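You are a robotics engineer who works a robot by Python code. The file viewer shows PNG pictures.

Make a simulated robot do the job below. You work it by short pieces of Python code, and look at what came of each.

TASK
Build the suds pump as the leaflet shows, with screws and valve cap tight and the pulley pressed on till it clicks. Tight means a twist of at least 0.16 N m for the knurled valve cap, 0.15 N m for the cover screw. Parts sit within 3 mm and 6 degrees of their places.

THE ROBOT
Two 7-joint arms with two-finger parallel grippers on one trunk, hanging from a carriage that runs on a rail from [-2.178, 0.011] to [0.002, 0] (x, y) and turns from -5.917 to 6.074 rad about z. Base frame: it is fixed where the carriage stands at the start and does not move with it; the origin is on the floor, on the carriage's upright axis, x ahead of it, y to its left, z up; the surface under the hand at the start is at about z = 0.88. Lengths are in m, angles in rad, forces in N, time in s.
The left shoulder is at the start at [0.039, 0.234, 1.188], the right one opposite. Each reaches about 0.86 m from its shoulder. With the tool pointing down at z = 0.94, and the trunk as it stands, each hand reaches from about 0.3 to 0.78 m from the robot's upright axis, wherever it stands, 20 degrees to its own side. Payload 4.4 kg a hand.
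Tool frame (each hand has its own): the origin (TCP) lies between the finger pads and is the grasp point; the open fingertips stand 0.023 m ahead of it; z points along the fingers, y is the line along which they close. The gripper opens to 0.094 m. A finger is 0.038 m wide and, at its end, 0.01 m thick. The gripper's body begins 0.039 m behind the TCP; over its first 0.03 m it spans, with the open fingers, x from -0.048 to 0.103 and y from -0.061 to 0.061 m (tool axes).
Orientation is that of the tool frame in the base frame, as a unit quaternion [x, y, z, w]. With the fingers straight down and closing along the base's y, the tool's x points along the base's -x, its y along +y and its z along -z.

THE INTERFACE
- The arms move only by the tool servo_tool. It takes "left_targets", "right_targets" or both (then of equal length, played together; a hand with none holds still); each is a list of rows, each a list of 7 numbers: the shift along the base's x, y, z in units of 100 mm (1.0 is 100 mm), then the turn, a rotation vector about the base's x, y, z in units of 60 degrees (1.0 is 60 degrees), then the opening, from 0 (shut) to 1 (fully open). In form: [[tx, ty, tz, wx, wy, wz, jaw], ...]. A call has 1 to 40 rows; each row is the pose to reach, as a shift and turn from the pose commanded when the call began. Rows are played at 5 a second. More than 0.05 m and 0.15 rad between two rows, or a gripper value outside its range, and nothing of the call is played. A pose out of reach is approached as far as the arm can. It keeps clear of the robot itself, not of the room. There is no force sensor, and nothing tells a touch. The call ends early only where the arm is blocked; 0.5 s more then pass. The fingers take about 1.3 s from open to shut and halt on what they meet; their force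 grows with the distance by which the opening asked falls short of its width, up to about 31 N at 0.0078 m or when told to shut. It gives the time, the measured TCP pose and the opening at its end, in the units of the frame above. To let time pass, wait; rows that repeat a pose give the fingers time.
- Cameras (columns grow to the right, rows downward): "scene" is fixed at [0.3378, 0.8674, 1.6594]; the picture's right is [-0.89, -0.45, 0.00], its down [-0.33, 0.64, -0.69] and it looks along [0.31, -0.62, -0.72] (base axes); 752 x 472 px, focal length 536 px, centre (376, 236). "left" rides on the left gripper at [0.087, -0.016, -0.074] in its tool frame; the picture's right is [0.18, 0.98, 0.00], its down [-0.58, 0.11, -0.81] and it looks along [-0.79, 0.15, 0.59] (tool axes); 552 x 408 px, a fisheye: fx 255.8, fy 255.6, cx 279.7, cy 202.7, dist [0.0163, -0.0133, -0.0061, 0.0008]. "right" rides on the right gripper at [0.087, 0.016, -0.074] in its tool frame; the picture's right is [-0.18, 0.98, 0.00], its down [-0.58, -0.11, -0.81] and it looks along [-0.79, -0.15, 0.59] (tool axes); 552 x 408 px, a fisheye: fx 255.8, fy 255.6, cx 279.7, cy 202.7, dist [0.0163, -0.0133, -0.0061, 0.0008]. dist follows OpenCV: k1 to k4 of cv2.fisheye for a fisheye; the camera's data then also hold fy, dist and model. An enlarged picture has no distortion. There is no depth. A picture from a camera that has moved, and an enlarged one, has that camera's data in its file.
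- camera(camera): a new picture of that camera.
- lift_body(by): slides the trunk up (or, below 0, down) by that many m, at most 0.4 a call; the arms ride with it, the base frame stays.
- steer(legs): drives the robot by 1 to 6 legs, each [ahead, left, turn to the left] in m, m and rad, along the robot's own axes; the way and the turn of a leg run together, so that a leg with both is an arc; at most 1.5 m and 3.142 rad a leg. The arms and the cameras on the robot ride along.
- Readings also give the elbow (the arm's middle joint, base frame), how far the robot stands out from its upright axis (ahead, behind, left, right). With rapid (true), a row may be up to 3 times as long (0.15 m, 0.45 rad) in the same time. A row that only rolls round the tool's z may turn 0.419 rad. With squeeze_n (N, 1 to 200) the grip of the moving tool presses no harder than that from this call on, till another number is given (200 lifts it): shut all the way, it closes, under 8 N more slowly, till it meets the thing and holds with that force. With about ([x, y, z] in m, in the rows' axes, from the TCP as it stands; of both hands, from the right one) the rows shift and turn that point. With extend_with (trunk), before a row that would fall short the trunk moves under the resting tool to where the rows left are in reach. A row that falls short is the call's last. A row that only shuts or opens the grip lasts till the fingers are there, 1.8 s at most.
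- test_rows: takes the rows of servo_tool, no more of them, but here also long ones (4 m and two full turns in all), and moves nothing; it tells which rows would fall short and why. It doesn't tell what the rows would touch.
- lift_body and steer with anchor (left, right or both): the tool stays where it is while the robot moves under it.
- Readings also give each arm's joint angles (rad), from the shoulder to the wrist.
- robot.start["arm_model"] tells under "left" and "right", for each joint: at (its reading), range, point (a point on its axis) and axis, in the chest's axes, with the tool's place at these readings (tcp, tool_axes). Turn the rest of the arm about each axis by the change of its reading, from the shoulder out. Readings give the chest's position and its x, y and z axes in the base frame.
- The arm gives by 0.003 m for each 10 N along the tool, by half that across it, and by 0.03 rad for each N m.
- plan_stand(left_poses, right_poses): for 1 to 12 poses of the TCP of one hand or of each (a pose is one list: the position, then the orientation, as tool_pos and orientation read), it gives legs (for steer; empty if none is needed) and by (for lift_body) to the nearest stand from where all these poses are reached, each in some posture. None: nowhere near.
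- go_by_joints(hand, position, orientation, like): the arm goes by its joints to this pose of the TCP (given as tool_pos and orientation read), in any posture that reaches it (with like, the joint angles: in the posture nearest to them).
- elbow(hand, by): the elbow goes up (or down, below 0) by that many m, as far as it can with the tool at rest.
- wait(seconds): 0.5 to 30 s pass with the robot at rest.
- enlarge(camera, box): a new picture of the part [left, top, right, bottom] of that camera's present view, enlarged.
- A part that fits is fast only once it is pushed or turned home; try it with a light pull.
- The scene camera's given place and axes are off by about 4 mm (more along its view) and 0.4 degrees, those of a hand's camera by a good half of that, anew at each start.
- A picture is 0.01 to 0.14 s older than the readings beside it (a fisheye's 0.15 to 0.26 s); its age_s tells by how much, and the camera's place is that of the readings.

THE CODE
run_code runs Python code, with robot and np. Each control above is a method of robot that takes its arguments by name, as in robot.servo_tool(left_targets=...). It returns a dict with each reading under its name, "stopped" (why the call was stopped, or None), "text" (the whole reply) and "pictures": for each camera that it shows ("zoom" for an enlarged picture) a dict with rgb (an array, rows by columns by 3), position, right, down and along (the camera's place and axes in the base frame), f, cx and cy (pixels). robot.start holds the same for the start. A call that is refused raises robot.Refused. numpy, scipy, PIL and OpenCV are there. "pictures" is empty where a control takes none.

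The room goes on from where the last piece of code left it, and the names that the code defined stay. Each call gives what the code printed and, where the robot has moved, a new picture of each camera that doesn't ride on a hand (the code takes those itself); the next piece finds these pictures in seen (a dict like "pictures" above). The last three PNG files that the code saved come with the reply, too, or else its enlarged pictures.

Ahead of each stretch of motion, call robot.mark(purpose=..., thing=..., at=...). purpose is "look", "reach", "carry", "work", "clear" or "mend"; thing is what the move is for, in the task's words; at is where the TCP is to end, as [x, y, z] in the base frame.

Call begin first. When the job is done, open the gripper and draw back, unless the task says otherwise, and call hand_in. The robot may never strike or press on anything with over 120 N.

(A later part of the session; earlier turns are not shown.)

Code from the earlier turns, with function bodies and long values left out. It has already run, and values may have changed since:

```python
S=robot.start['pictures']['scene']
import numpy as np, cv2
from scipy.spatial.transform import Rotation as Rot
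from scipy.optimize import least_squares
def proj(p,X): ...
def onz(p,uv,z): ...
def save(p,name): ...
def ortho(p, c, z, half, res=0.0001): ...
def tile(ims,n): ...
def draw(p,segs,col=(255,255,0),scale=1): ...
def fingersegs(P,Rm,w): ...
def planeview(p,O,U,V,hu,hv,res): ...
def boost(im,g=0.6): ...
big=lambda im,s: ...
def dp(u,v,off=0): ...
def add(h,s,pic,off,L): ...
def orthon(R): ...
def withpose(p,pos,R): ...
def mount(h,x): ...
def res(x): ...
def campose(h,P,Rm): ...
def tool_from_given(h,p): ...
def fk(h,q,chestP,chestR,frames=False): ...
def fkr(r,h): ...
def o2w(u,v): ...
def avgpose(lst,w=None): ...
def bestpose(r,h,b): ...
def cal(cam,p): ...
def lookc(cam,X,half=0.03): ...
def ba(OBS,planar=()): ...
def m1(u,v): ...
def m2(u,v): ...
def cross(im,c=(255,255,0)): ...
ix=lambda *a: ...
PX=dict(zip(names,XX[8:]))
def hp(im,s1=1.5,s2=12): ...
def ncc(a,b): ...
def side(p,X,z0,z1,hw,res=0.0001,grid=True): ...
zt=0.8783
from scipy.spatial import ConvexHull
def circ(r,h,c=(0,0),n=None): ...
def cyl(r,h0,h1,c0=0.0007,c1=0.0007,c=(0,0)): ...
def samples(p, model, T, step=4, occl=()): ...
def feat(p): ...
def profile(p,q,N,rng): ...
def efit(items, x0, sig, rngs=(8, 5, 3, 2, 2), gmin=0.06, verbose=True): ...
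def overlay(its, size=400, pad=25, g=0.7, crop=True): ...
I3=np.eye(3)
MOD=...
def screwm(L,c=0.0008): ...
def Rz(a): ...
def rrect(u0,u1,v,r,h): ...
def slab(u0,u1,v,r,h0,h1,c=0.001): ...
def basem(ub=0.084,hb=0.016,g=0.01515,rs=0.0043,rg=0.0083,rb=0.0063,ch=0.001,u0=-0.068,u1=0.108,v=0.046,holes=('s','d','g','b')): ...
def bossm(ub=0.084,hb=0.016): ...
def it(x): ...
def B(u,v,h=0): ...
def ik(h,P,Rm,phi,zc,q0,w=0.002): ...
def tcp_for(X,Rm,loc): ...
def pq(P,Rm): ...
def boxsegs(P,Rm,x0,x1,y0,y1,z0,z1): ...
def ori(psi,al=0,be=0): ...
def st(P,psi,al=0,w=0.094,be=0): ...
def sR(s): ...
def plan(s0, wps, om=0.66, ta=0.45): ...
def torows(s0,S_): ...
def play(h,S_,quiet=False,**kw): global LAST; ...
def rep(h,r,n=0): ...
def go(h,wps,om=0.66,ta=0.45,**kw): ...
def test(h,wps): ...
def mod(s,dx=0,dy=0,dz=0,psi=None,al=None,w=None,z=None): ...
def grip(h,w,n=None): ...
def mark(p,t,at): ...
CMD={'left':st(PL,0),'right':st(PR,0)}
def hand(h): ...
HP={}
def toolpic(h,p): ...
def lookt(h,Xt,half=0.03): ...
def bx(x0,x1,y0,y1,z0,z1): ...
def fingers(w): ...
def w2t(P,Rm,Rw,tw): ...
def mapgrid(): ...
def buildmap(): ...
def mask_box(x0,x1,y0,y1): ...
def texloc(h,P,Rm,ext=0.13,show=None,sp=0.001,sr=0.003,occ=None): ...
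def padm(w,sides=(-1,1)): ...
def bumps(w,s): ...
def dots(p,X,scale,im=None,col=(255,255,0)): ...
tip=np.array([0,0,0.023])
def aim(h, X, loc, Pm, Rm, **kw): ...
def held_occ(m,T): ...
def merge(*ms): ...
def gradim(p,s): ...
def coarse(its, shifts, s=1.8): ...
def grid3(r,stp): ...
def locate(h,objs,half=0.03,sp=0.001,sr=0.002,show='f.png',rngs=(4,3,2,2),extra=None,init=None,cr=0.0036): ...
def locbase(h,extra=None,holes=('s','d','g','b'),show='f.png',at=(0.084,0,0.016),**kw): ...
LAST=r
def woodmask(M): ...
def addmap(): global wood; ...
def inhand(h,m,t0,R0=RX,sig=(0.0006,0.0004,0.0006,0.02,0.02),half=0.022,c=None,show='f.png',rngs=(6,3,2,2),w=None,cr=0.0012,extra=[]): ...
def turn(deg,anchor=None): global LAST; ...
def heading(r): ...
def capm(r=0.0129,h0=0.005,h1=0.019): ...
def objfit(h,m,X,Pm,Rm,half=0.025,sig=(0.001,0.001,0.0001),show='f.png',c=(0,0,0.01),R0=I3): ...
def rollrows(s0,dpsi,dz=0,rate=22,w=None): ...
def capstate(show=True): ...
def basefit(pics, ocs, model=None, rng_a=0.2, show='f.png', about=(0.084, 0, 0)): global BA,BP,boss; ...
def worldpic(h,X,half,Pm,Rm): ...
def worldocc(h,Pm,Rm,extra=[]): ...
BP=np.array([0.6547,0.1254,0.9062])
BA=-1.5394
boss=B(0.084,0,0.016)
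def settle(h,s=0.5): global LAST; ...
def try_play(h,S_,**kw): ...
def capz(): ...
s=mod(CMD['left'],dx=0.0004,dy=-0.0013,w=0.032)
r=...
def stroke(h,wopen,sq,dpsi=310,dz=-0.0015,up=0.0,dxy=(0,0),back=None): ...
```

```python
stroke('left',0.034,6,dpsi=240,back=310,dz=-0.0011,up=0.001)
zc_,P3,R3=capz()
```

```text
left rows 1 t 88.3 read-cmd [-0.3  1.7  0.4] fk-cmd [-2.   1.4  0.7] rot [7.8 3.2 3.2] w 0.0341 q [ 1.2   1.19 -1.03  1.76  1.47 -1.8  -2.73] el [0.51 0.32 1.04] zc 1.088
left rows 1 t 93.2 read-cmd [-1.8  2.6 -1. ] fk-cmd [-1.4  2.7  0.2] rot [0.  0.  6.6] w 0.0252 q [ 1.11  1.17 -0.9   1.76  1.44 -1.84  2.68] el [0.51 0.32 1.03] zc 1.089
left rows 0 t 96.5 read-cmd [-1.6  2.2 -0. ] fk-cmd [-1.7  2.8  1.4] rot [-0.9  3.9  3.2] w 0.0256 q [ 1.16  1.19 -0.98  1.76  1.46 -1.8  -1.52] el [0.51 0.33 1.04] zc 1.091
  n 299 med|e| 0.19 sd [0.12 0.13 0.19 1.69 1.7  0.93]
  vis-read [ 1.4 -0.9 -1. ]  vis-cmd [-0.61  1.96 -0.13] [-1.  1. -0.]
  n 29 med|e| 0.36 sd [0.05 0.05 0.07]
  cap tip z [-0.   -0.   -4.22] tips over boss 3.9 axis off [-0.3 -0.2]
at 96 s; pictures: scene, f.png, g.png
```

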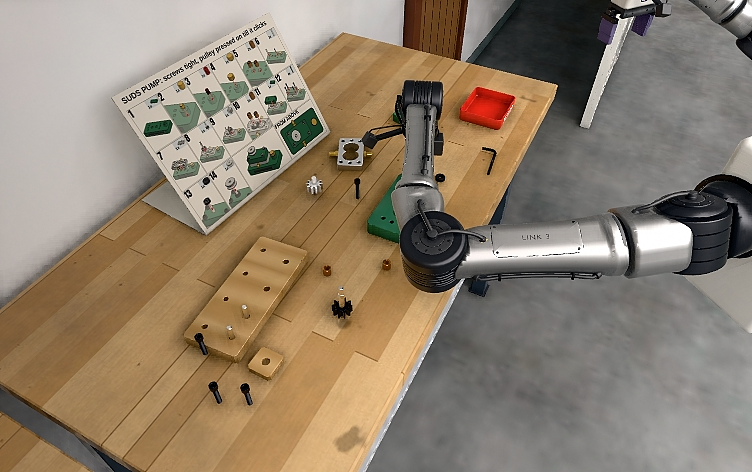

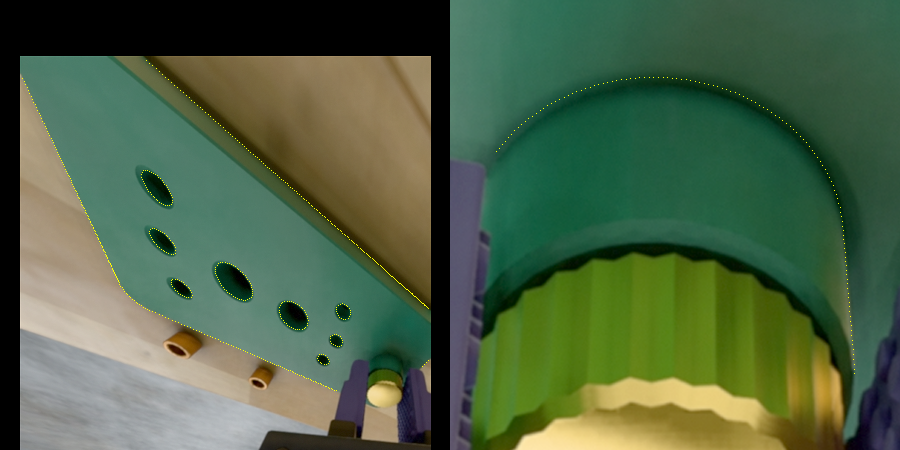

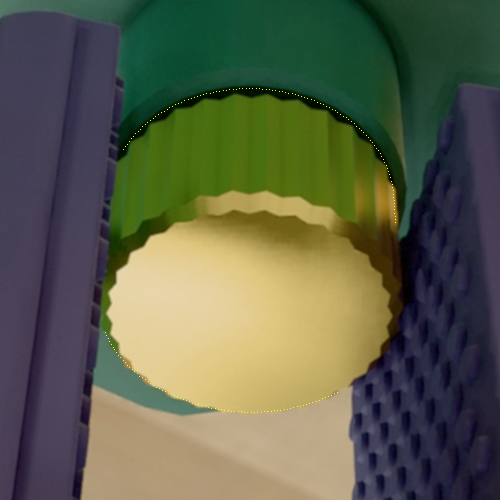

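```python
def knurl():
    hand('left'); return lookt('left',[0,0,0.015],0.02)
def sceneyaw(model=None):
    p=lookc('scene',B(0,0,0),0.06); m=model or dict(hulls=basem()['hulls'])
    it=lambda x:[(p,m,(Rz(x[3]),x[:3]),())]
    x=efit(it,np.r_[BP,BA],[0.002,0.002,0.0001,0.03],rngs=(8,4,2,2),verbose=False); print('  base by scene: shift',np.round((x[:2]-BP[:2])*1000,1),'turn %.2f deg'%np.degrees(x[3]-BA))
k0=knurl()
r=play('left',rollrows(CMD['left'],-30,dz=-0.0001,rate=12)); settle('left')
k1=knurl(); sceneyaw()
save(tile([boost(k0['rgb']),boost(k1['rgb'])],2),'g.png')
```

```text
left rows 4 t 97.6 read-cmd [-1.5  2.1  0.1] fk-cmd [-1.5  3.   0.8] rot [2.1 1.9 5.2] w 0.0253 q [ 1.16  1.19 -0.99  1.76  1.46 -1.8  -2.04] el [0.51 0.33 1.04] zc 1.091
left rows 0 t 98.1 read-cmd [-1.5  2.1  0.1] fk-cmd [-1.5  3.   0.8] rot [2.1 1.9 5.2] w 0.0252 q [ 1.16  1.19 -0.99  1.76  1.46 -1.8  -2.03] el [0.51 0.33 1.04] zc 1.091
  base by scene: shift [-0.1 -0. ] turn -0.14 deg
at 98 s; pictures: scene, g.png
```

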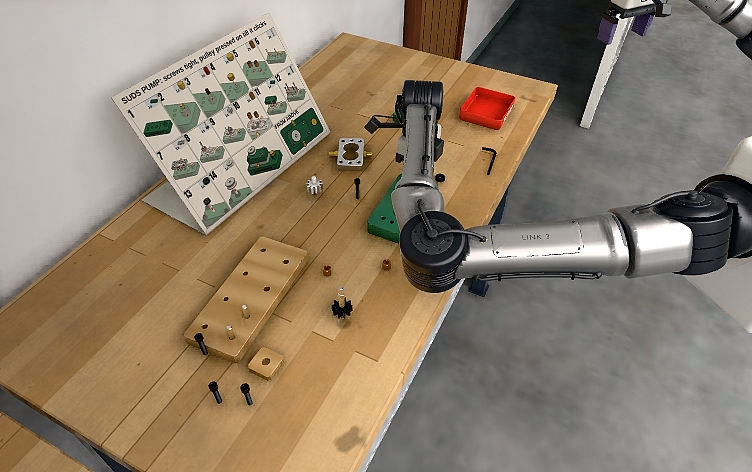

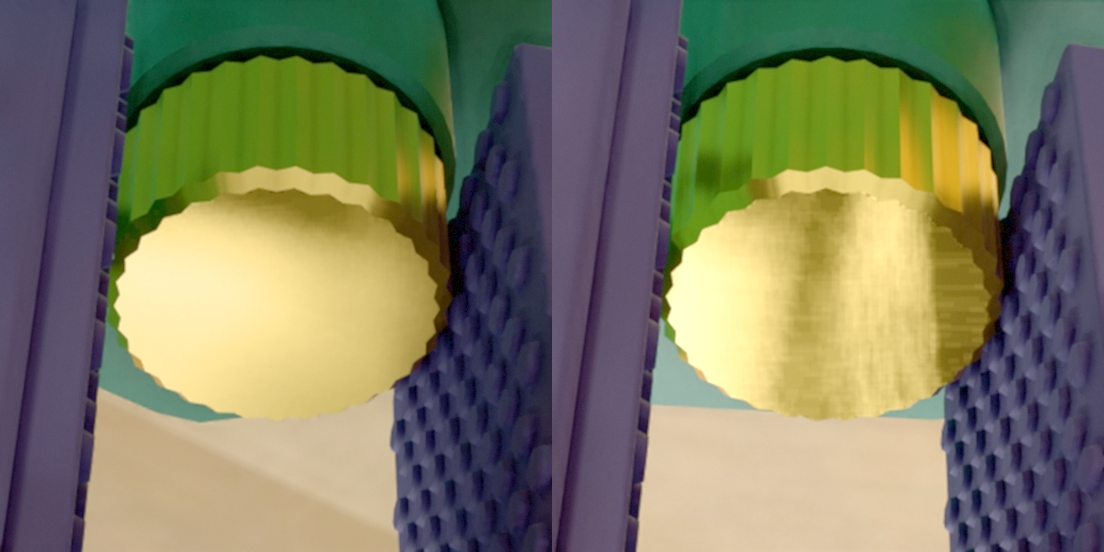

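```python
r=grip('left',0,20); settle('left')
k0=knurl(); P3,R3=locbase('left',held_occ(MOD['cap'],w2t(*HP['left'],I3,boss-[0,0,0.005])),show=None)
r=play('left',rollrows(CMD['left'],-18,rate=6)); settle('left')
k1=knurl(); sceneyaw(); P3,R3=locbase('left',held_occ(MOD['cap'],w2t(*HP['left'],I3,boss-[0,0,0.005])),show=None)
save(tile([boost(k0['rgb']),boost(k1['rgb'])],2),'g.png')
```

```text
left rows 1 t 98.5 read-cmd [-1.5  2.1  0.1] fk-cmd [-1.5  3.   0.8] rot [2.1 1.9 5.2] w 0.0250 q [ 1.16  1.19 -0.99  1.76  1.46 -1.8  -2.03] el [0.51 0.33 1.04] zc 1.091
left rows 0 t 99.0 read-cmd [-1.5  2.1  0.1] fk-cmd [-1.5  3.   0.8] rot [2.1 1.9 5.2] w 0.0249 q [ 1.16  1.19 -0.99  1.76  1.46 -1.8  -2.03] el [0.51 0.33 1.04] zc 1.091
  n 184 med|e| 0.17 sd [0.2  0.12 0.29 2.12 2.39 1.49]
  vis-read [ 1.  -0.6 -0.4]  vis-cmd [-0.64  2.12  0.23] [-2.1  0.3  2.9]
left rows 4 t 100.1 read-cmd [0.1 1.3 1.8] fk-cmd [-0.8  2.2  1.9] rot [0. 0. 7.] w 0.0250 q [ 1.16  1.19 -1.    1.76  1.46 -1.79 -2.35] el [0.51 0.32 1.04] zc 1.095
left rows 0 t 100.6 read-cmd [0.1 1.3 1.8] fk-cmd [-0.8  2.2  1.9] rot [0.  0.  4.7] w 0.0250 q [ 1.16  1.19 -1.    1.76  1.46 -1.79 -2.35] el [0.51 0.32 1.04] zc 1.095
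  base by scene: shift [-0.2 -0. ] turn -0.19 deg
  n 153 med|e| 0.17 sd [0.22 0.08 0.33 2.08 2.65 1.66]
  vis-read [ 0.5 -0.2 -1.1]  vis-cmd [-0.24  1.76  0.41] [-3.4 -0.9  3.1]
at 101 s; pictures: scene, g.png
```

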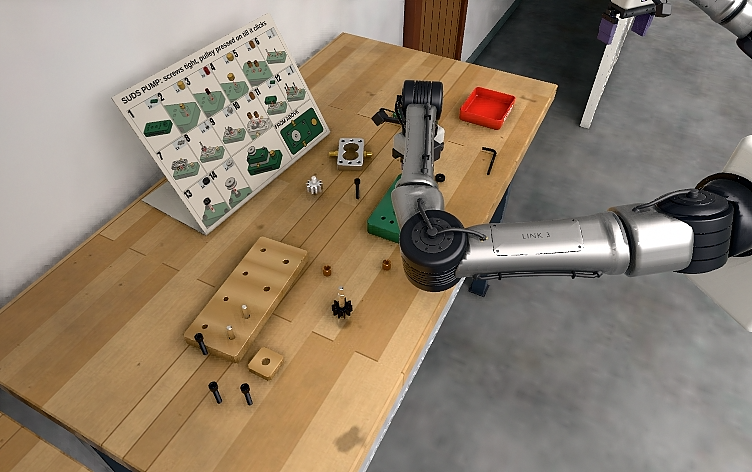

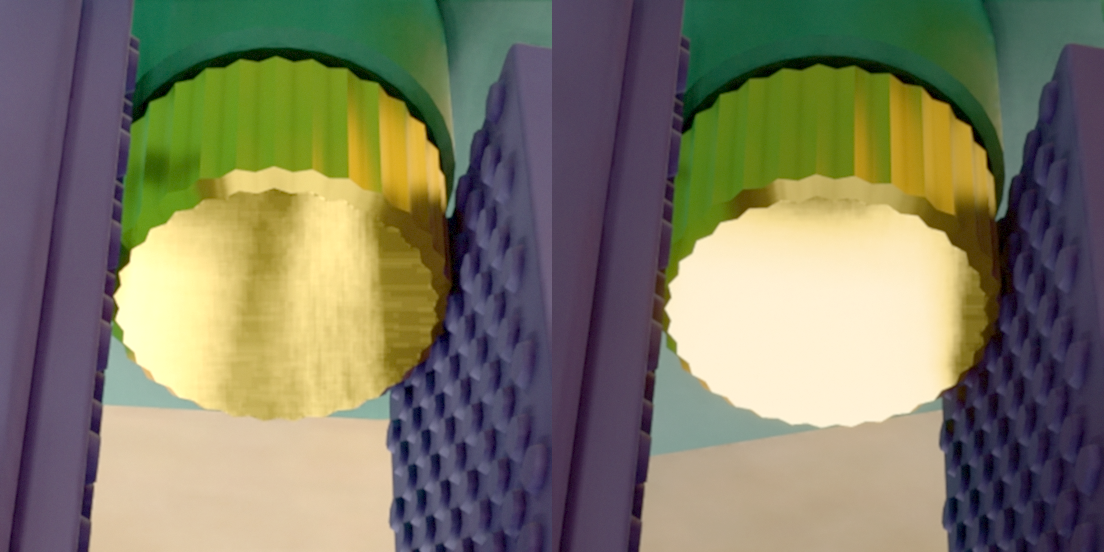

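```python
k0=k1
r=play('left',[CMD['left'].copy()]+rollrows(CMD['left'],-18,rate=6),squeeze_n=26); print(r['left_joint angles']); settle('left'); print(LAST['left_joint angles'])
k1=knurl(); sceneyaw(); P3,R3=locbase('left',held_occ(MOD['cap'],w2t(*HP['left'],I3,boss-[0,0,0.005])),show=None)
save(tile([boost(k0['rgb']),boost(k1['rgb'])],2),'g.png')
```

```text
left rows 5 t 101.9 read-cmd [-0.1  1.1  1.7] fk-cmd [-1.   1.9  1.5] rot [ 0.7  1.9 13.3] w 0.0248 q [ 1.16  1.19 -1.    1.76  1.46 -1.79 -2.66] el [0.51 0.32 1.04] zc 1.095
[1.164, 1.187, -0.995, 1.759, 1.459, -1.792, -2.655]
left rows 0 t 102.4 read-cmd [-0.1  1.1  1.7] fk-cmd [-1.2  2.1  0.8] rot [ 0.7  1.9 13.3] w 0.0248 q [ 1.16  1.19 -1.    1.76  1.46 -1.79 -2.66] el [0.51 0.32 1.04] zc 1.095
[1.164, 1.187, -0.997, 1.759, 1.459, -1.792, -2.656]
  base by scene: shift [-0.2 -0. ] turn -0.15 deg
  n 173 med|e| 0.19 sd [0.17 0.09 0.22 1.55 2.3  1.35]
  vis-read [ 1.2  0.3 -1.2]  vis-cmd [ 0.14  2.03 -0.23] [-0.5  0.6 12.3]
at 102 s; pictures: scene, g.png
```

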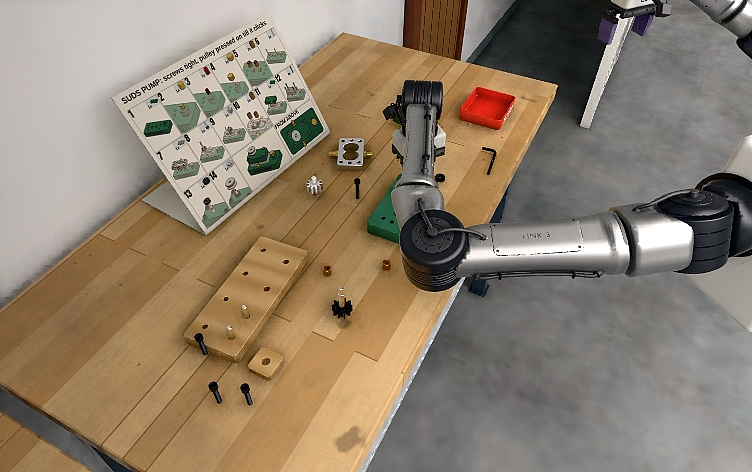

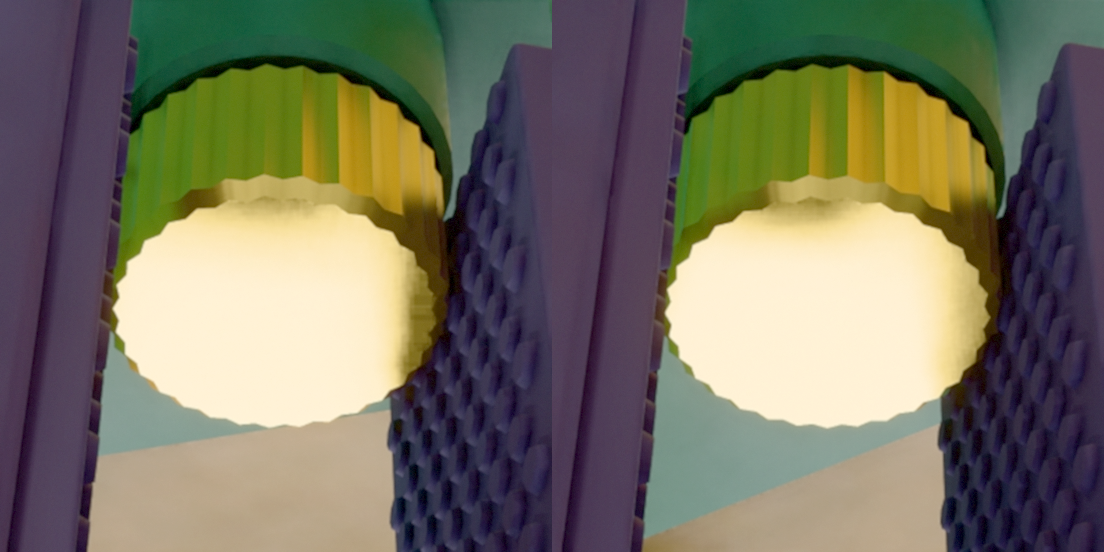

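```python
def yawerr(R,h='left'): return Rot.from_matrix(R@sR(CMD[h]).T).as_rotvec()[2]
P,Rm=hand('left'); Pa,Ra=texloc('left',P3,R3,ext=0.16)
mark('clear','knurled valve cap',mod(CMD['left'],dz=0.04))
r=grip('left',0.038); settle('left'); print(LAST['left_joint angles'])
P4,R4=locbase('left',held_occ(MOD['cap'],w2t(*HP['left'],I3,boss-[0,0,0.005])),show=None)
P,Rm=hand('left'); Pb,Rb_=texloc('left',P4,R4,ext=0.16)
print('spring-back mrad',(yawerr(R3)-yawerr(R4))*1000,(yawerr(Ra)-yawerr(Rb_))*1000)
k2=knurl(); save(tile([boost(k1['rgb']),boost(k2['rgb'])],2),'g.png')
```

```text
tex n 123 med 0.07 d [-0.1 -0.3 -0.3  3.7  3.1 -0.4] sd [0.1 0.1 0.1 0.9 0.7 0.5] tex-cmd [ 0.06  1.73 -0.54] [ 3.2  3.7 11.8]
left rows 1 t 103.2 read-cmd [-0.1  1.1  1.6] fk-cmd [-1.   1.9  1.7] rot [1.4 3.7 4.4] w 0.0376 q [ 1.17  1.19 -1.    1.76  1.46 -1.79 -2.66] el [0.51 0.32 1.04] zc 1.095
left rows 0 t 103.7 read-cmd [-0.1  1.1  1.7] fk-cmd [-1.   1.9  1.7] rot [1.4 3.7 4.4] w 0.0376 q [ 1.17  1.19 -1.    1.76  1.46 -1.79 -2.66] el [0.51 0.32 1.04] zc 1.095
[1.166, 1.187, -0.997, 1.759, 1.459, -1.792, -2.665]
  n 257 med|e| 0.19 sd [0.1  0.05 0.15 1.19 1.81 1.06]
  vis-read [ 1.5 -0.4 -1.4]  vis-cmd [ 0.5   1.47 -0.27] [1.9 3.2 4.7]
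  tex n 84 med 0.06 d [-0.5  0.3 -0.3  1.3  0.2 -1.6] sd [0.1 0.2 0.1 1.2 1.  0.6] tex-cmd [ 0.03  1.78 -0.55] [3.2 3.4 3.1]
spring-back mrad 7.582157289867851 8.729278785827725
at 104 s; pictures: scene, g.png
```

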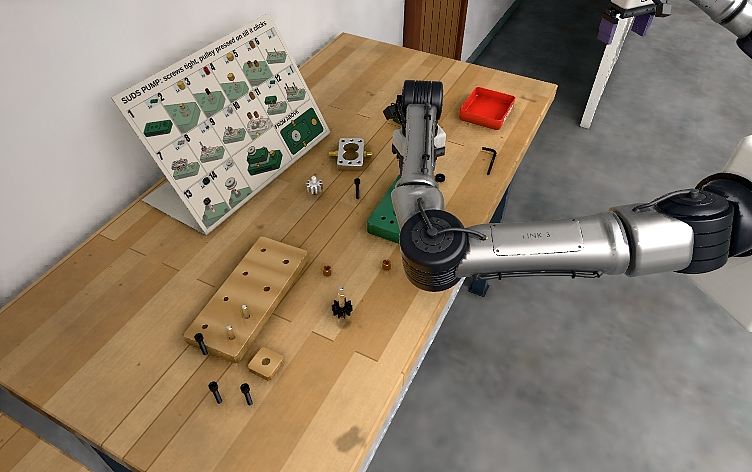

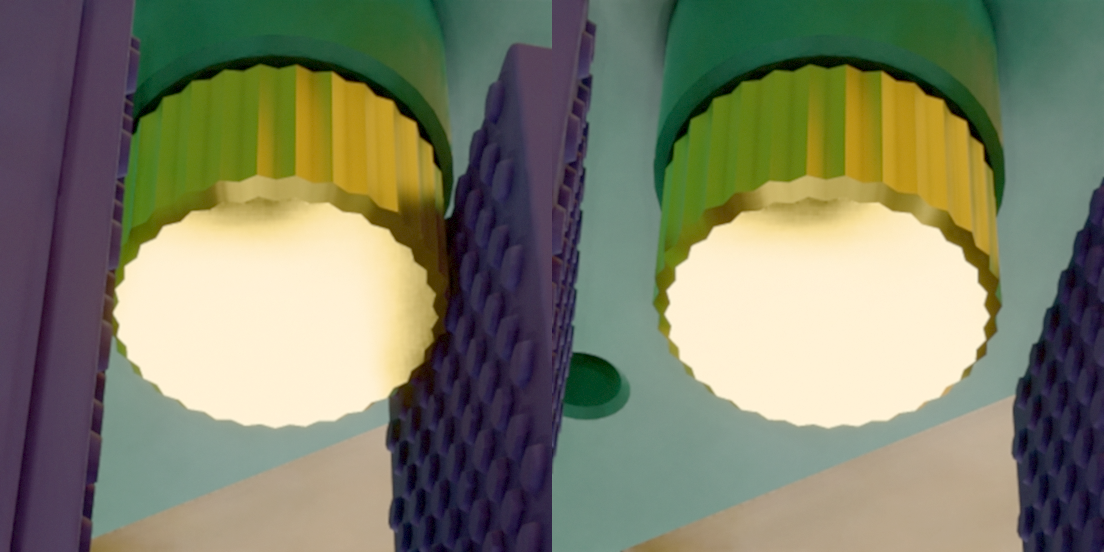

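```python
OFF=np.array([0.0003,0.0018,-0.0003])
def goal(X,loc,psi,al=0,w=0): return st(tcp_for(X,ori(psi,al),loc)-OFF,psi,al,w)
def seepart(h,m,X,ext=0.15,**kw):
    settle(h); P,Rm=hand(h); P2,R2=texloc(h,P,Rm,ext=ext); X=objfit(h,m,X,P2,R2,**kw)
    print('  part in tool',np.round(R2.T@(X-P2)*1000,2)); return X,P2,R2
MOD['bush']=dict(hulls=[cyl(0.008,0,0.015,0.0007,0.0002)])
X=np.r_[PX['b4'][:2],zt]
g=goal(X+[0,0,0.008],tip,-180,0,0.032)
mark('reach','bushing',g)
wps=[(mod(CMD['left'],z=0.985),0.1,0.018),(mod(g,z=0.985),0.2,0.035),(mod(g,dz=0.02),0.1,0.005),(g,0.05)]
r=go('left',wps,om=0.72)
X,P2,R2=seepart('left',MOD['bush'],X)
```

```text
left rows 13 t 106.7 read-cmd [-1.9  1.1  0.2] fk-cmd [-1.2  1.9  0.6] rot [-0.  2.  2.] w 0.0326 q [ 0.96  1.55 -1.03  2.16  1.53 -1.52 -1.87] el [0.44 0.43 1.09] zc 1.095
left rows 0 t 107.2 read-cmd [-1.9  1.1  0.3] fk-cmd [-1.2  1.9  0.6] rot [-0.  2.  2.] w 0.0326 q [ 0.96  1.55 -1.03  2.16  1.53 -1.52 -1.87] el [0.44 0.43 1.09] zc 1.095
  tex n 49 med 0.08 d [ 0.7  0.3 -2.  -1.   1.9  1.1] sd [0.1 0.2 0.1 1.2 1.9 1.1] tex-cmd [-0.45  2.26 -1.84] [-0.5  2.8  2.3]
  n 75 med|e| 0.30 sd [0.08 0.03 0.09]
  obj [0.5632 0.1269 0.8783] moved [-0.11  0.13 -0.01]
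  part in tool [ 0.72  0.32 29.47]
at 107 s; pictures: scene, f.png
```

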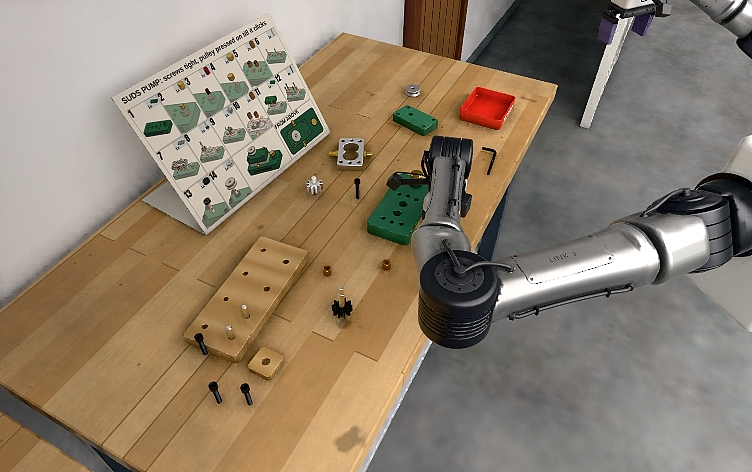

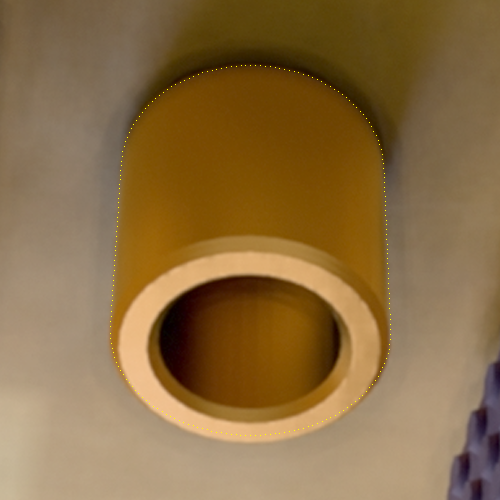

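```python
def shapefit(p,mk,par,sig,T,oc,pos_sig=(0.001,0.001,0.0001),rngs=(8,4,2,2)):
    # fits shape parameters and position by edge points (hull silhouettes and curves)
    par=np.array(par,float); x0=np.r_[np.zeros(3),par]; x=x0.copy(); sg=np.r_[pos_sig,sig]
    def geo(y):
        m=mk(*y[3:]); R,t=T; t=t+R@y[:3]; return m,(R,t)
    for rng in rngs:
        m,TT=geo(x); X,N=samples(p,m,TT,occl=oc); q=proj(p,X@TT[0].T+TT[1]); s,g=profile(p,q,N,rng)
        k=np.clip((g*np.exp(-0.5*(s/rng)**2)).argmax(1),1,len(s)-2); i=np.arange(len(k)); a,b,c=g[i,k-1],g[i,k],g[i,k+1]; ok=(b>=a)&(b>=c)&(b>0.08)
        E=(q+(s[k]+0.25*np.clip((a-c)/np.minimum(a-2*b+c,-1e-9),-2,2))[:,None]*N)[ok]
        def f(y):
            m,TT=geo(y); d=[]
            for hp_ in m.get('hulls',[]):
                h=ConvexHull(proj(p,hp_@TT[0].T+TT[1])); d.append((E@h.equations[:,:2].T+h.equations[:,2]).max(1))
            d=[np.min(d,0)] if d else []
            for cp in m.get('curves',[]):
                h=ConvexHull(proj(p,cp@TT[0].T+TT[1])); d.append((E@h.equations[:,:2].T+h.equations[:,2]).max(1))
            d=np.array(d); e=d[np.abs(d).argmin(0),np.arange(len(E))]; c_=max(0.6,rng/4)
            return np.r_[(y-x0)/sg,np.sign(e)*c_*np.sqrt(np.log1p((e/c_)**2))]
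        so=least_squares(f,x,x_scale=sg,diff_step=None); x=so.x
    print('  shape',np.round(x*1000,2),'sd',np.round(np.sqrt(np.diag(np.linalg.inv(so.jac.T@so.jac)))*1000,2),'med %.2f'%np.median(np.abs(so.fun[len(x):])))
    m,TT=geo(x); return x,overlay([(p,m,TT,oc)],500,40)
def bushm(r=0.008,h=0.015,c0=0.0007,c1=0.0006,ri=0.0061): return dict(hulls=[cyl(r,0,h,c0,c1)],curves=[circ(ri,h)])
p=lookt('left',R2.T@(X+[0,0,0.008]-P2),0.022)
x,im=shapefit(p,bushm,[0.008,0.0157,0.0007,0.0006,0.0061],[0.0002,0.001,0.0005,0.0005,0.0005],w2t(P2,R2,I3,X),fingers(0.0326))
P3,R3=locbase('left',None,holes=('s','d','g'),show='h.png',at=(0.015,-0.02,0))
save(im,'g.png')
```

```text
shape [ 0.05  0.07 -0.    7.91 15.91  0.58  0.55  5.78] sd [0.35 0.06 0.1  0.04 0.36 0.42 0.03 0.03] med 0.10
  n 274 med|e| 0.48 sd [0.03 0.09 0.24 2.15 2.5  0.92]
  vis-read [ 0.9  0.2 -2.1]  vis-cmd [-0.26  2.23 -1.9 ] [ 1.  -0.2  0.2]
at 107 s; pictures: h.png, g.png
```

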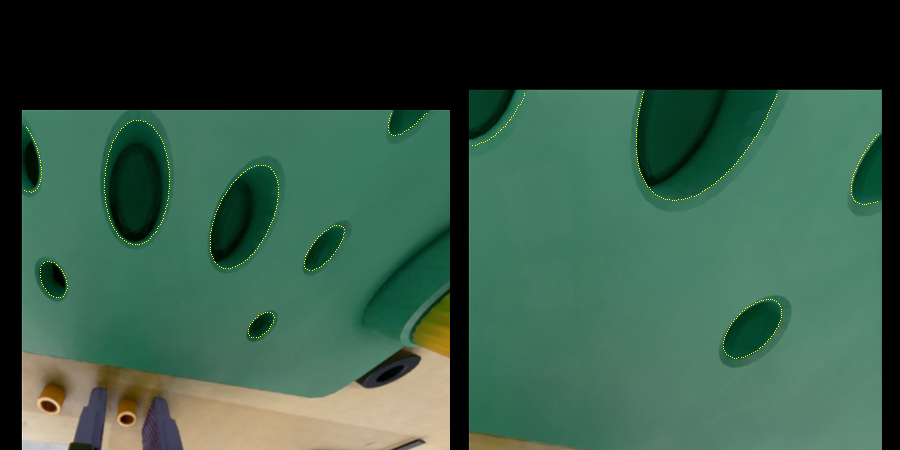

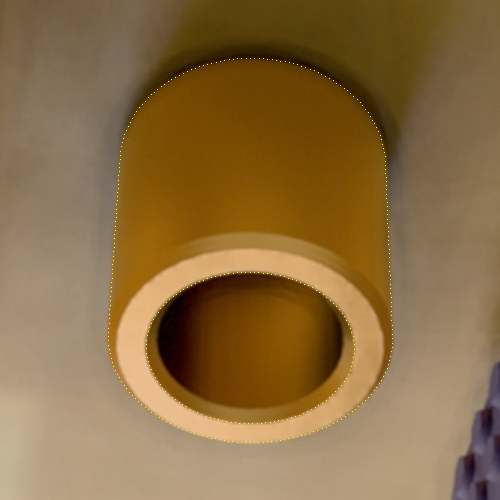

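```python
MOD['bush']=bushm(0.00792,0.0159,0.0006,0.00055,0.00578)
def grasp(h,m,X,P2,R2,sq,c=0.008,show=None,psi=None):
    r=grip(h,0,sq); hand(h); t0=R2.T@(X-P2); t0[1]=0.0001
    R0=R2.T@Rz(np.radians(CMD[h][3]))
    return inhand(h,m,t0,R0,sig=(0.0003,0.0004,0.0003,0.01,0.01),c=t0+R0@[0,0,c],show=show)
def locb(h,extra,at,holes=('s','d','g'),show='f.png',more=None,half=0.03,**kw):
    Rb=Rz(BA); capocc=[cyl(0.0145,0,0.032,0,0,(0.084,0))@w2t(*HP[h],Rb,BP)[0].T+w2t(*HP[h],Rb,BP)[1]]
    m=basem(holes=holes)
    return locate(h,[(m,Rb,BP,B(0.02,0,0),0.085),(m,Rb,BP,B(*at),half)]+(more or []),extra=(extra or [])+capocc,show=show,sr=0.003,**kw)
def check(h,m,T,target,at,c=0.008,holes=('s','d','g'),wait=True,**kw):
    if wait: settle(h)
    hand(h); T2=inhand(h,m,T[1],T[0],sig=(0.0003,0.0004,0.0003,0.01,0.01),c=T[1]+T[0]@[0,0,c],show='g.png')
    P3,R3=locb(h,held_occ(m,T2),at,holes,**kw)
    print('  part-target',np.round((P3+R3@T2[1]-target)*1000,2),'axis',np.round(R3@T2[0][:,2],3)); return T2,P3,R3
Th=grasp('left',MOD['bush'],X,P2,R2,12)
tg=B(0.01515,0,0)
hov=goal(tg+[0,0,0.005],Th[1],-180)
mark('carry','bushing',mod(hov,dz=-0.011))
r=go('left',[(mod(CMD['left'],z=hov[2]+0.018),0.1,0.015),(mod(hov,dz=0.018),0.15,0.015),(hov,0.05)])
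Th2,P3,R3=check('left',MOD['bush'],Th,tg,(0.015,0,0))
```

```text
left rows 1 t 109.0 read-cmd [-1.9  1.2  0.3] fk-cmd [-1.2  2.1  0.6] rot [2. 2. 2.] w 0.0153 q [ 0.96  1.55 -1.03  2.16  1.53 -1.52 -1.87] el [0.44 0.43 1.09] zc 1.095
  n 137 med|e| 0.13 sd [0.1  0.05 0.11 3.08 2.55]
  in hand [ 0.72  0.03 29.58  3.21  0.81]
left rows 9 t 111.1 read-cmd [0.2 0.8 0.8] fk-cmd [-1.1  2.7  1.3] rot [ 2.  2. -0.] w 0.0153 q [ 1.13  1.38 -1.03  1.82  1.52 -1.7  -2.05] el [0.48 0.38 1.06] zc 1.092
left rows 0 t 111.6 read-cmd [0.1 0.8 0.8] fk-cmd [-1.   2.7  1.4] rot [ 2.  2. -0.] w 0.0153 q [ 1.13  1.38 -1.03  1.82  1.52 -1.7  -2.05] el [0.48 0.38 1.06] zc 1.092
  n 137 med|e| 0.11 sd [0.1  0.05 0.11 3.15 2.51]
  in hand [ 0.89  0.06 29.38  0.74  1.69]
  n 298 med|e| 0.24 sd [0.09 0.07 0.08 1.37 1.86 1.03]
  vis-read [ 1.7 -0.  -1.4]  vis-cmd [ 0.79  2.09 -0.61] [0.1 4.3 2.7]
  part-target [0.53 0.26 4.89] axis [-0.001  0.003  1.   ]
at 112 s; pictures: scene, g.png, f.png
```

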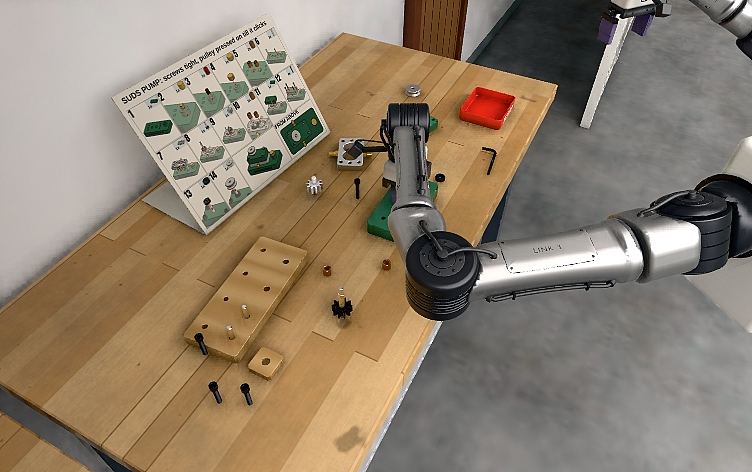

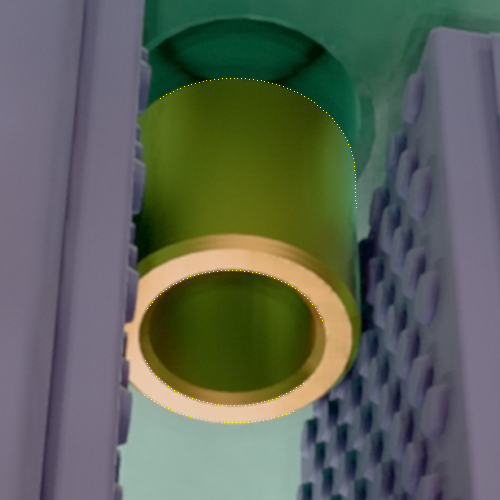

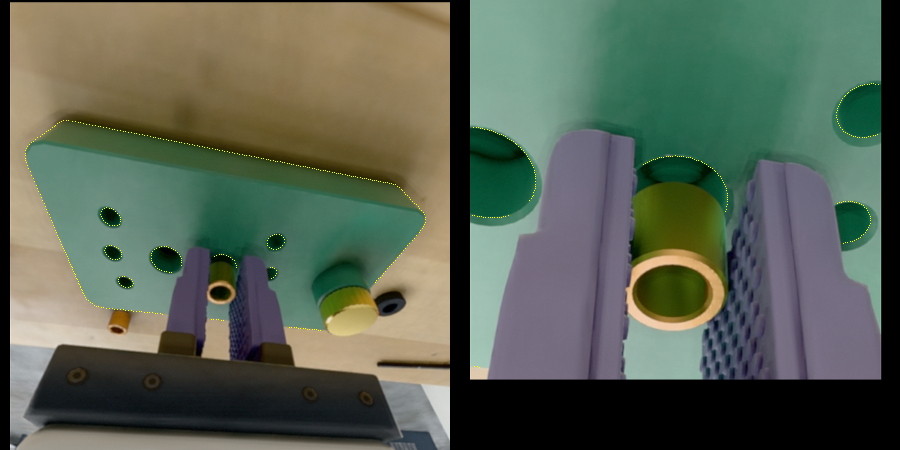

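```python
def insert(h,T,target,depth,Pm,Rm,v=0.02,pre=0.0015):
    g=aim(h,target-[0,0,depth],T[1],Pm,Rm)
    return go(h,[(mod(g,dz=depth+pre),0.018,0.001),(g,v)])
r=insert('left',Th2,tg,0.005,P3,R3)
Th3,P3,R3=check('left',MOD['bush'],Th2,tg,(0.015,0,0))
d=(P3+R3@Th3[1]-tg)*1000
if d[2]<-3 and np.hypot(d[0],d[1])<0.8:
    mark('clear','bushing',mod(CMD['left'],dz=0.03))
    r=grip('left',0.03); hand('left'); save(big(lookt('left',[0,0,0.025],0.025)['rgb'],1.3),'h.png')
```

```text
left rows 5 t 112.9 read-cmd [0.3 1.1 1.1] fk-cmd [-0.8  2.8  2.1] rot [2. 0. 2.] w 0.0153 q [ 1.12  1.38 -1.04  1.82  1.51 -1.68 -2.05] el [0.48 0.38 1.06] zc 1.092
left rows 0 t 113.4 read-cmd [0.3 1.1 1. ] fk-cmd [-0.9  3.   1.7] rot [2. 0. 2.] w 0.0153 q [ 1.11  1.38 -1.04  1.82  1.51 -1.68 -2.05] el [0.48 0.38 1.06] zc 1.092
  n 111 med|e| 0.13 sd [0.17 0.07 0.16 4.01 3.42]
  in hand [ 0.92  0.05 29.3   1.11 -5.77]
  n 240 med|e| 0.21 sd [0.08 0.09 0.08 1.49 1.59 1.06]
  vis-read [ 1.2  0.1 -1.8]  vis-cmd [ 0.84  1.84 -0.42] [1.  0.7 3.5]
  part-target [ 0.18 -0.21 -4.73] axis [0.001 0.004 1.   ]
left rows 1 t 114.1 read-cmd [-0.9  0.6  2.5] fk-cmd [-2.2  2.   1.9] rot [ 2.  0. -0.] w 0.0304 q [ 1.12  1.38 -1.04  1.83  1.51 -1.68 -2.05] el [0.48 0.38 1.06] zc 1.092
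at 114 s; pictures: scene, g.png, f.png, h.png
```

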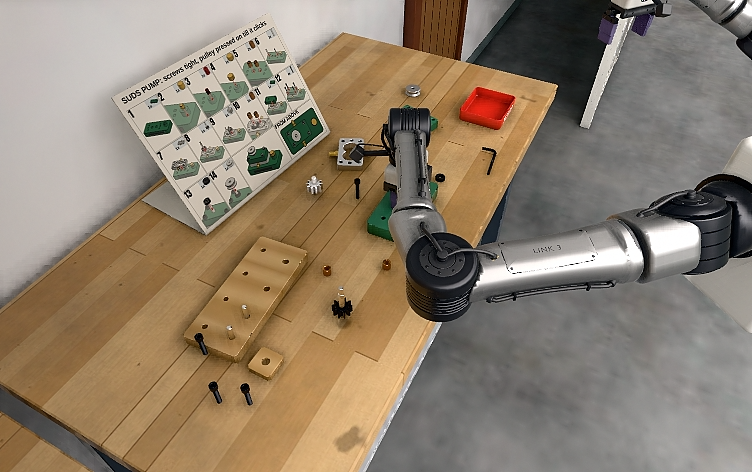

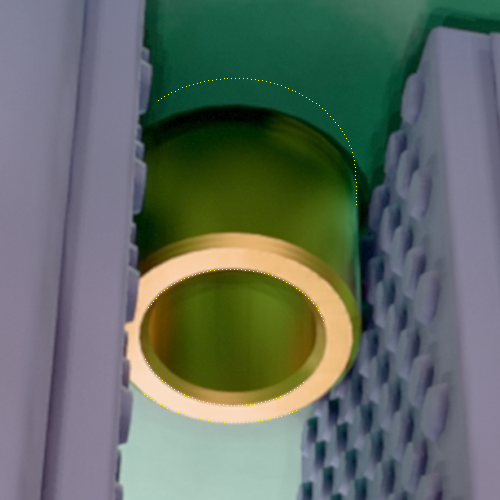

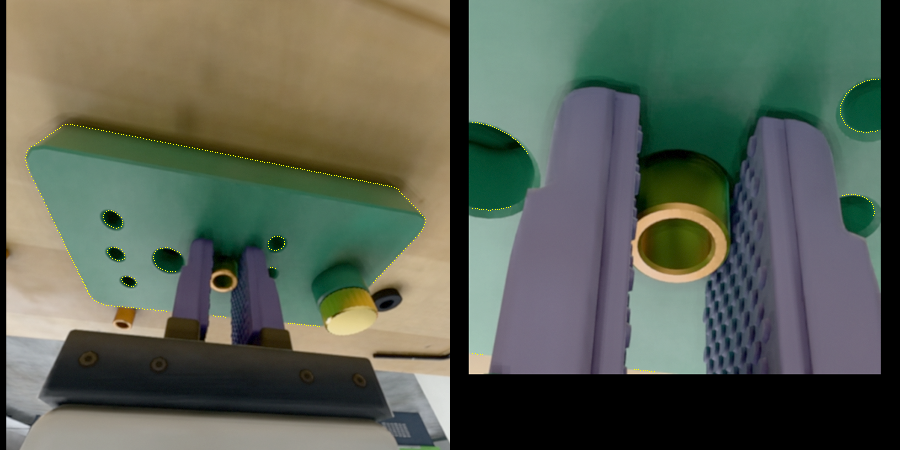

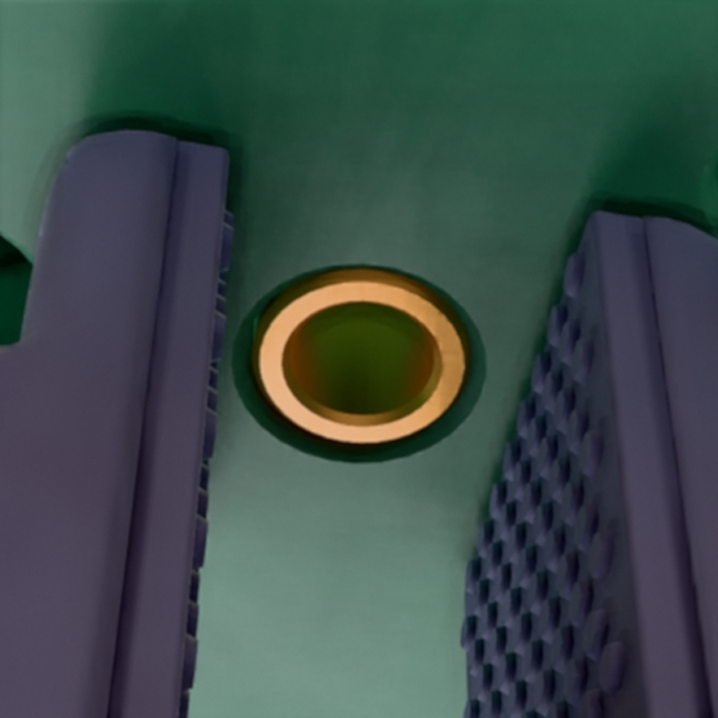

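```python
X=np.r_[PX['b3'][:2],zt]
g=goal(X+[0,0,0.009],tip,-180,0,0.032)
mark('reach','bushing',g)
r=go('left',[(mod(CMD['left'],z=0.952),0.1,0.018),(mod(g,z=0.952),0.18,0.02),(g,0.06)])
X,P2,R2=seepart('left',MOD['bush'],X,show='h.png')
e=R2.T@(X-P2)
if abs(e[1])<0.0013 and abs(e[2]-0.031)<0.0025:
    Th=grasp('left',MOD['bush'],X,P2,R2,12)
    tg=B(-0.01515,0,0)
    hov=goal(tg+[-0.0005,-0.0002,0.005],Th[1],-180)
    mark('carry','bushing',mod(hov,dz=-0.01))
    r=go('left',[(mod(CMD['left'],z=hov[2]+0.018),0.1,0.015),(mod(hov,dz=0.018),0.15,0.015),(hov,0.05)])
    Th2,P3,R3=check('left',MOD['bush'],Th,tg,(-0.015,0,0))
```

```text
left rows 9 t 116.4 read-cmd [-1.7  2.4  1.2] fk-cmd [-2.6  2.2  1.5] rot [-2.  4.  2.] w 0.0335 q [ 0.99  1.72 -1.11  2.15  1.58 -1.44 -2.01] el [0.4  0.46 1.12] zc 1.092
left rows 0 t 116.9 read-cmd [-1.7  2.4  1.4] fk-cmd [-2.6  2.2  1.5] rot [-2.  4.  2.] w 0.0335 q [ 0.99  1.72 -1.11  2.15  1.58 -1.44 -2.01] el [0.4  0.46 1.12] zc 1.092
  tex n 42 med 0.10 d [ 1.1 -0.4 -1.5  0.3  1.1  0.7] sd [0.1 0.2 0.1 1.4 1.9 1.1] tex-cmd [-1.05  1.43 -0.44] [-1.1  5.9  1.6]
  n 193 med|e| 0.11 sd [0.07 0.02 0.08]
  obj [0.5652 0.1832 0.8783] moved [-0.07 -0.05  0.01]
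  part in tool [ 1.47 -0.35 31.84]
left rows 1 t 119.0 read-cmd [-1.7  2.3  1.4] fk-cmd [-2.6  2.2  1.5] rot [-2.  4.  2.] w 0.0152 q [ 0.99  1.72 -1.11  2.15  1.58 -1.44 -2.01] el [0.4  0.46 1.12] zc 1.092
  n 149 med|e| 0.12 sd [0.09 0.04 0.11 2.75 2.54]
  in hand [ 1.51  0.07 31.73  3.04  1.22]
left rows 9 t 121.2 read-cmd [-0.9  1.2  1.4] fk-cmd [-0.7  3.   2.6] rot [-2.  2.  2.] w 0.0152 q [ 1.04  1.45 -0.95  1.83  1.54 -1.68 -2.1 ] el [0.46 0.4  1.07] zc 1.092
left rows 0 t 121.7 read-cmd [-1.1  1.2  1.4] fk-cmd [-1.   2.8  2.6] rot [-2.  4.  2.] w 0.0152 q [ 1.04  1.45 -0.95  1.83  1.54 -1.68 -2.1 ] el [0.46 0.4  1.07] zc 1.092
  n 140 med|e| 0.14 sd [0.1  0.05 0.11 3.27 2.58]
  in hand [ 1.68 -0.   31.62 -2.78  3.33]
  n 253 med|e| 0.32 sd [0.11 0.07 0.13 1.6  2.16 1.15]
  vis-read [ 1.7 -0.4 -1.7]  vis-cmd [0.52 1.98 0.25] [-2.   6.9  4.1]
  part-target [-0.33 -0.01  5.66] axis [-0.004  0.001  1.   ]
at 122 s; pictures: scene, h.png, g.png, f.png
```

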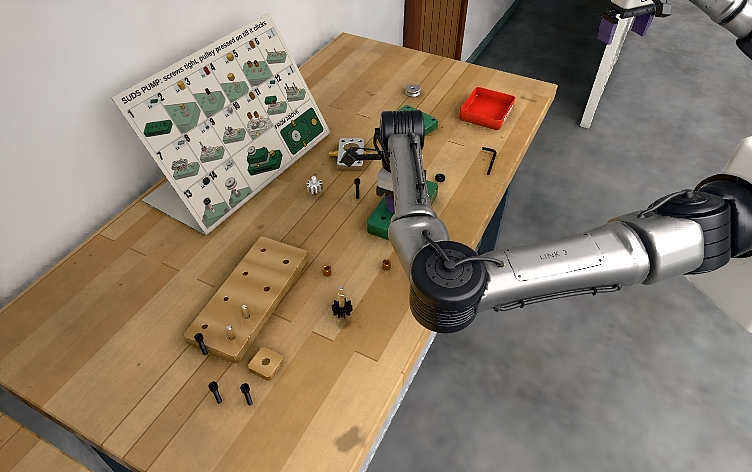

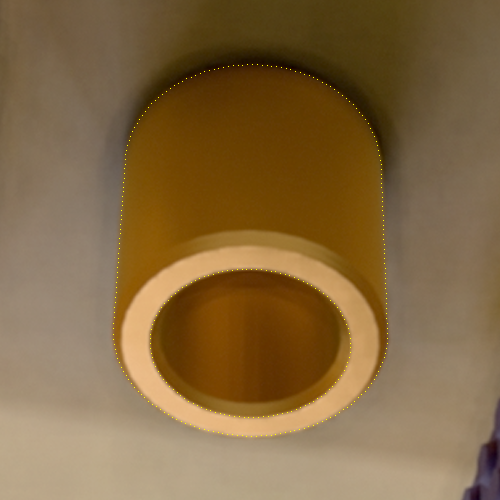

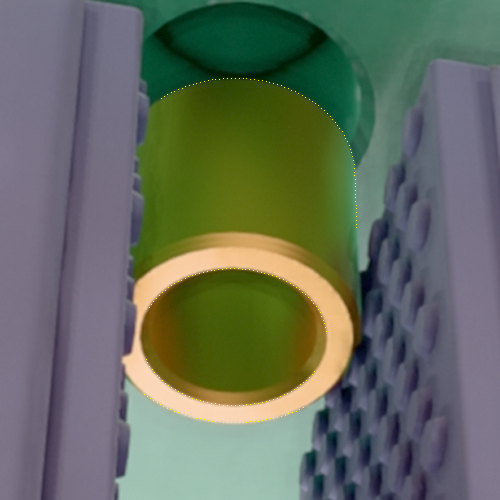

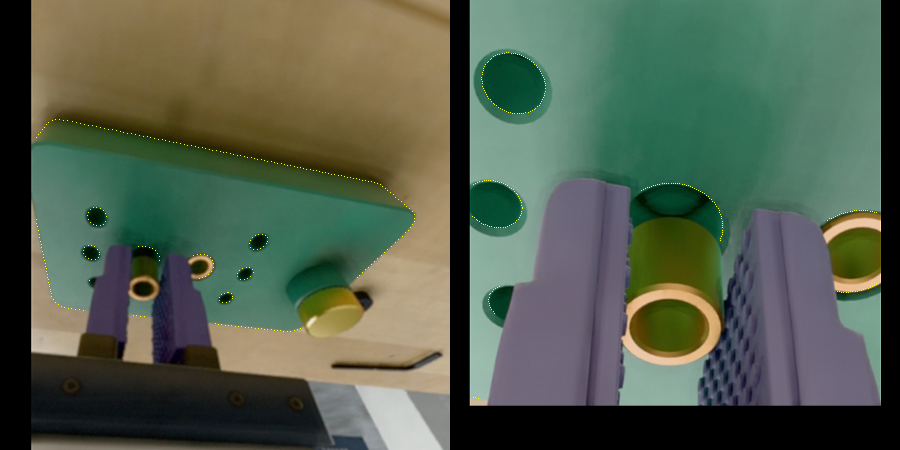

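```python
r=insert('left',Th2,tg,0.007,P3,R3)
Th3,P3,R3=check('left',MOD['bush'],Th2,tg,(-0.015,0,0),show=None)
d=(P3+R3@Th3[1]-tg)*1000
if d[2]<-4.5 and np.hypot(d[0],d[1])<0.8:
    mark('clear','bushing',mod(CMD['left'],dz=0.03))
    r=grip('left',0.028); hand('left'); save(lookt('left',[0,0,0.025],0.025),'g.png')
Sc=cal('scene',S)
PX['d1']=onz(Sc,m1(384,482),0.9003); PX['d2']=onz(Sc,m1(310,585),0.9003); print(PX['d1'],PX['d2'])
ims=[]
for n in ('d1','d2'):
    p=lookc('scene',PX[n]+[0,0,0.01],0.03); ims.append(side(p,PX[n],0.885,0.945,0.012)); ims.append(cross(ortho(p,PX[n],0.9003,0.012,0.00005)))
save(tile(ims,4),'h.png')
```

```text
left rows 6 t 123.1 read-cmd [-1.1  2.2  0.1] fk-cmd [-0.9  2.6  1.4] rot [-2.  4.  2.] w 0.0152 q [ 1.02  1.45 -0.96  1.83  1.53 -1.65 -2.1 ] el [0.46 0.4  1.07] zc 1.092
left rows 0 t 123.6 read-cmd [-1.1  2.2  0.1] fk-cmd [-0.9  2.8  1.2] rot [-2.  2.  2.] w 0.0152 q [ 1.02  1.45 -0.96  1.83  1.53 -1.65 -2.1 ] el [0.46 0.4  1.07] zc 1.092
  n 104 med|e| 0.12 sd [0.16 0.08 0.15 4.65 3.39]
  in hand [ 1.75  0.01 31.58  1.87 -0.39]
  n 234 med|e| 0.30 sd [0.08 0.06 0.12 1.55 1.51 1.19]
  vis-read [ 1.8 -0.4 -1.3]  vis-cmd [ 0.63  1.86 -0.82] [-0.7  2.7  3.2]
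  part-target [ 0.3  -0.09 -8.02] axis [-0.007  0.002  1.   ]
left rows 1 t 124.3 read-cmd [-1.5  2.   0.1] fk-cmd [-1.5  2.4  1.4] rot [-2.  4.  2.] w 0.0284 q [ 1.02  1.45 -0.96  1.84  1.53 -1.65 -2.1 ] el [0.46 0.4  1.07] zc 1.092
[0.7753 0.4838 0.9003] [0.7722 0.5287 0.9003]
at 124 s; pictures: scene, g.png, h.png
```

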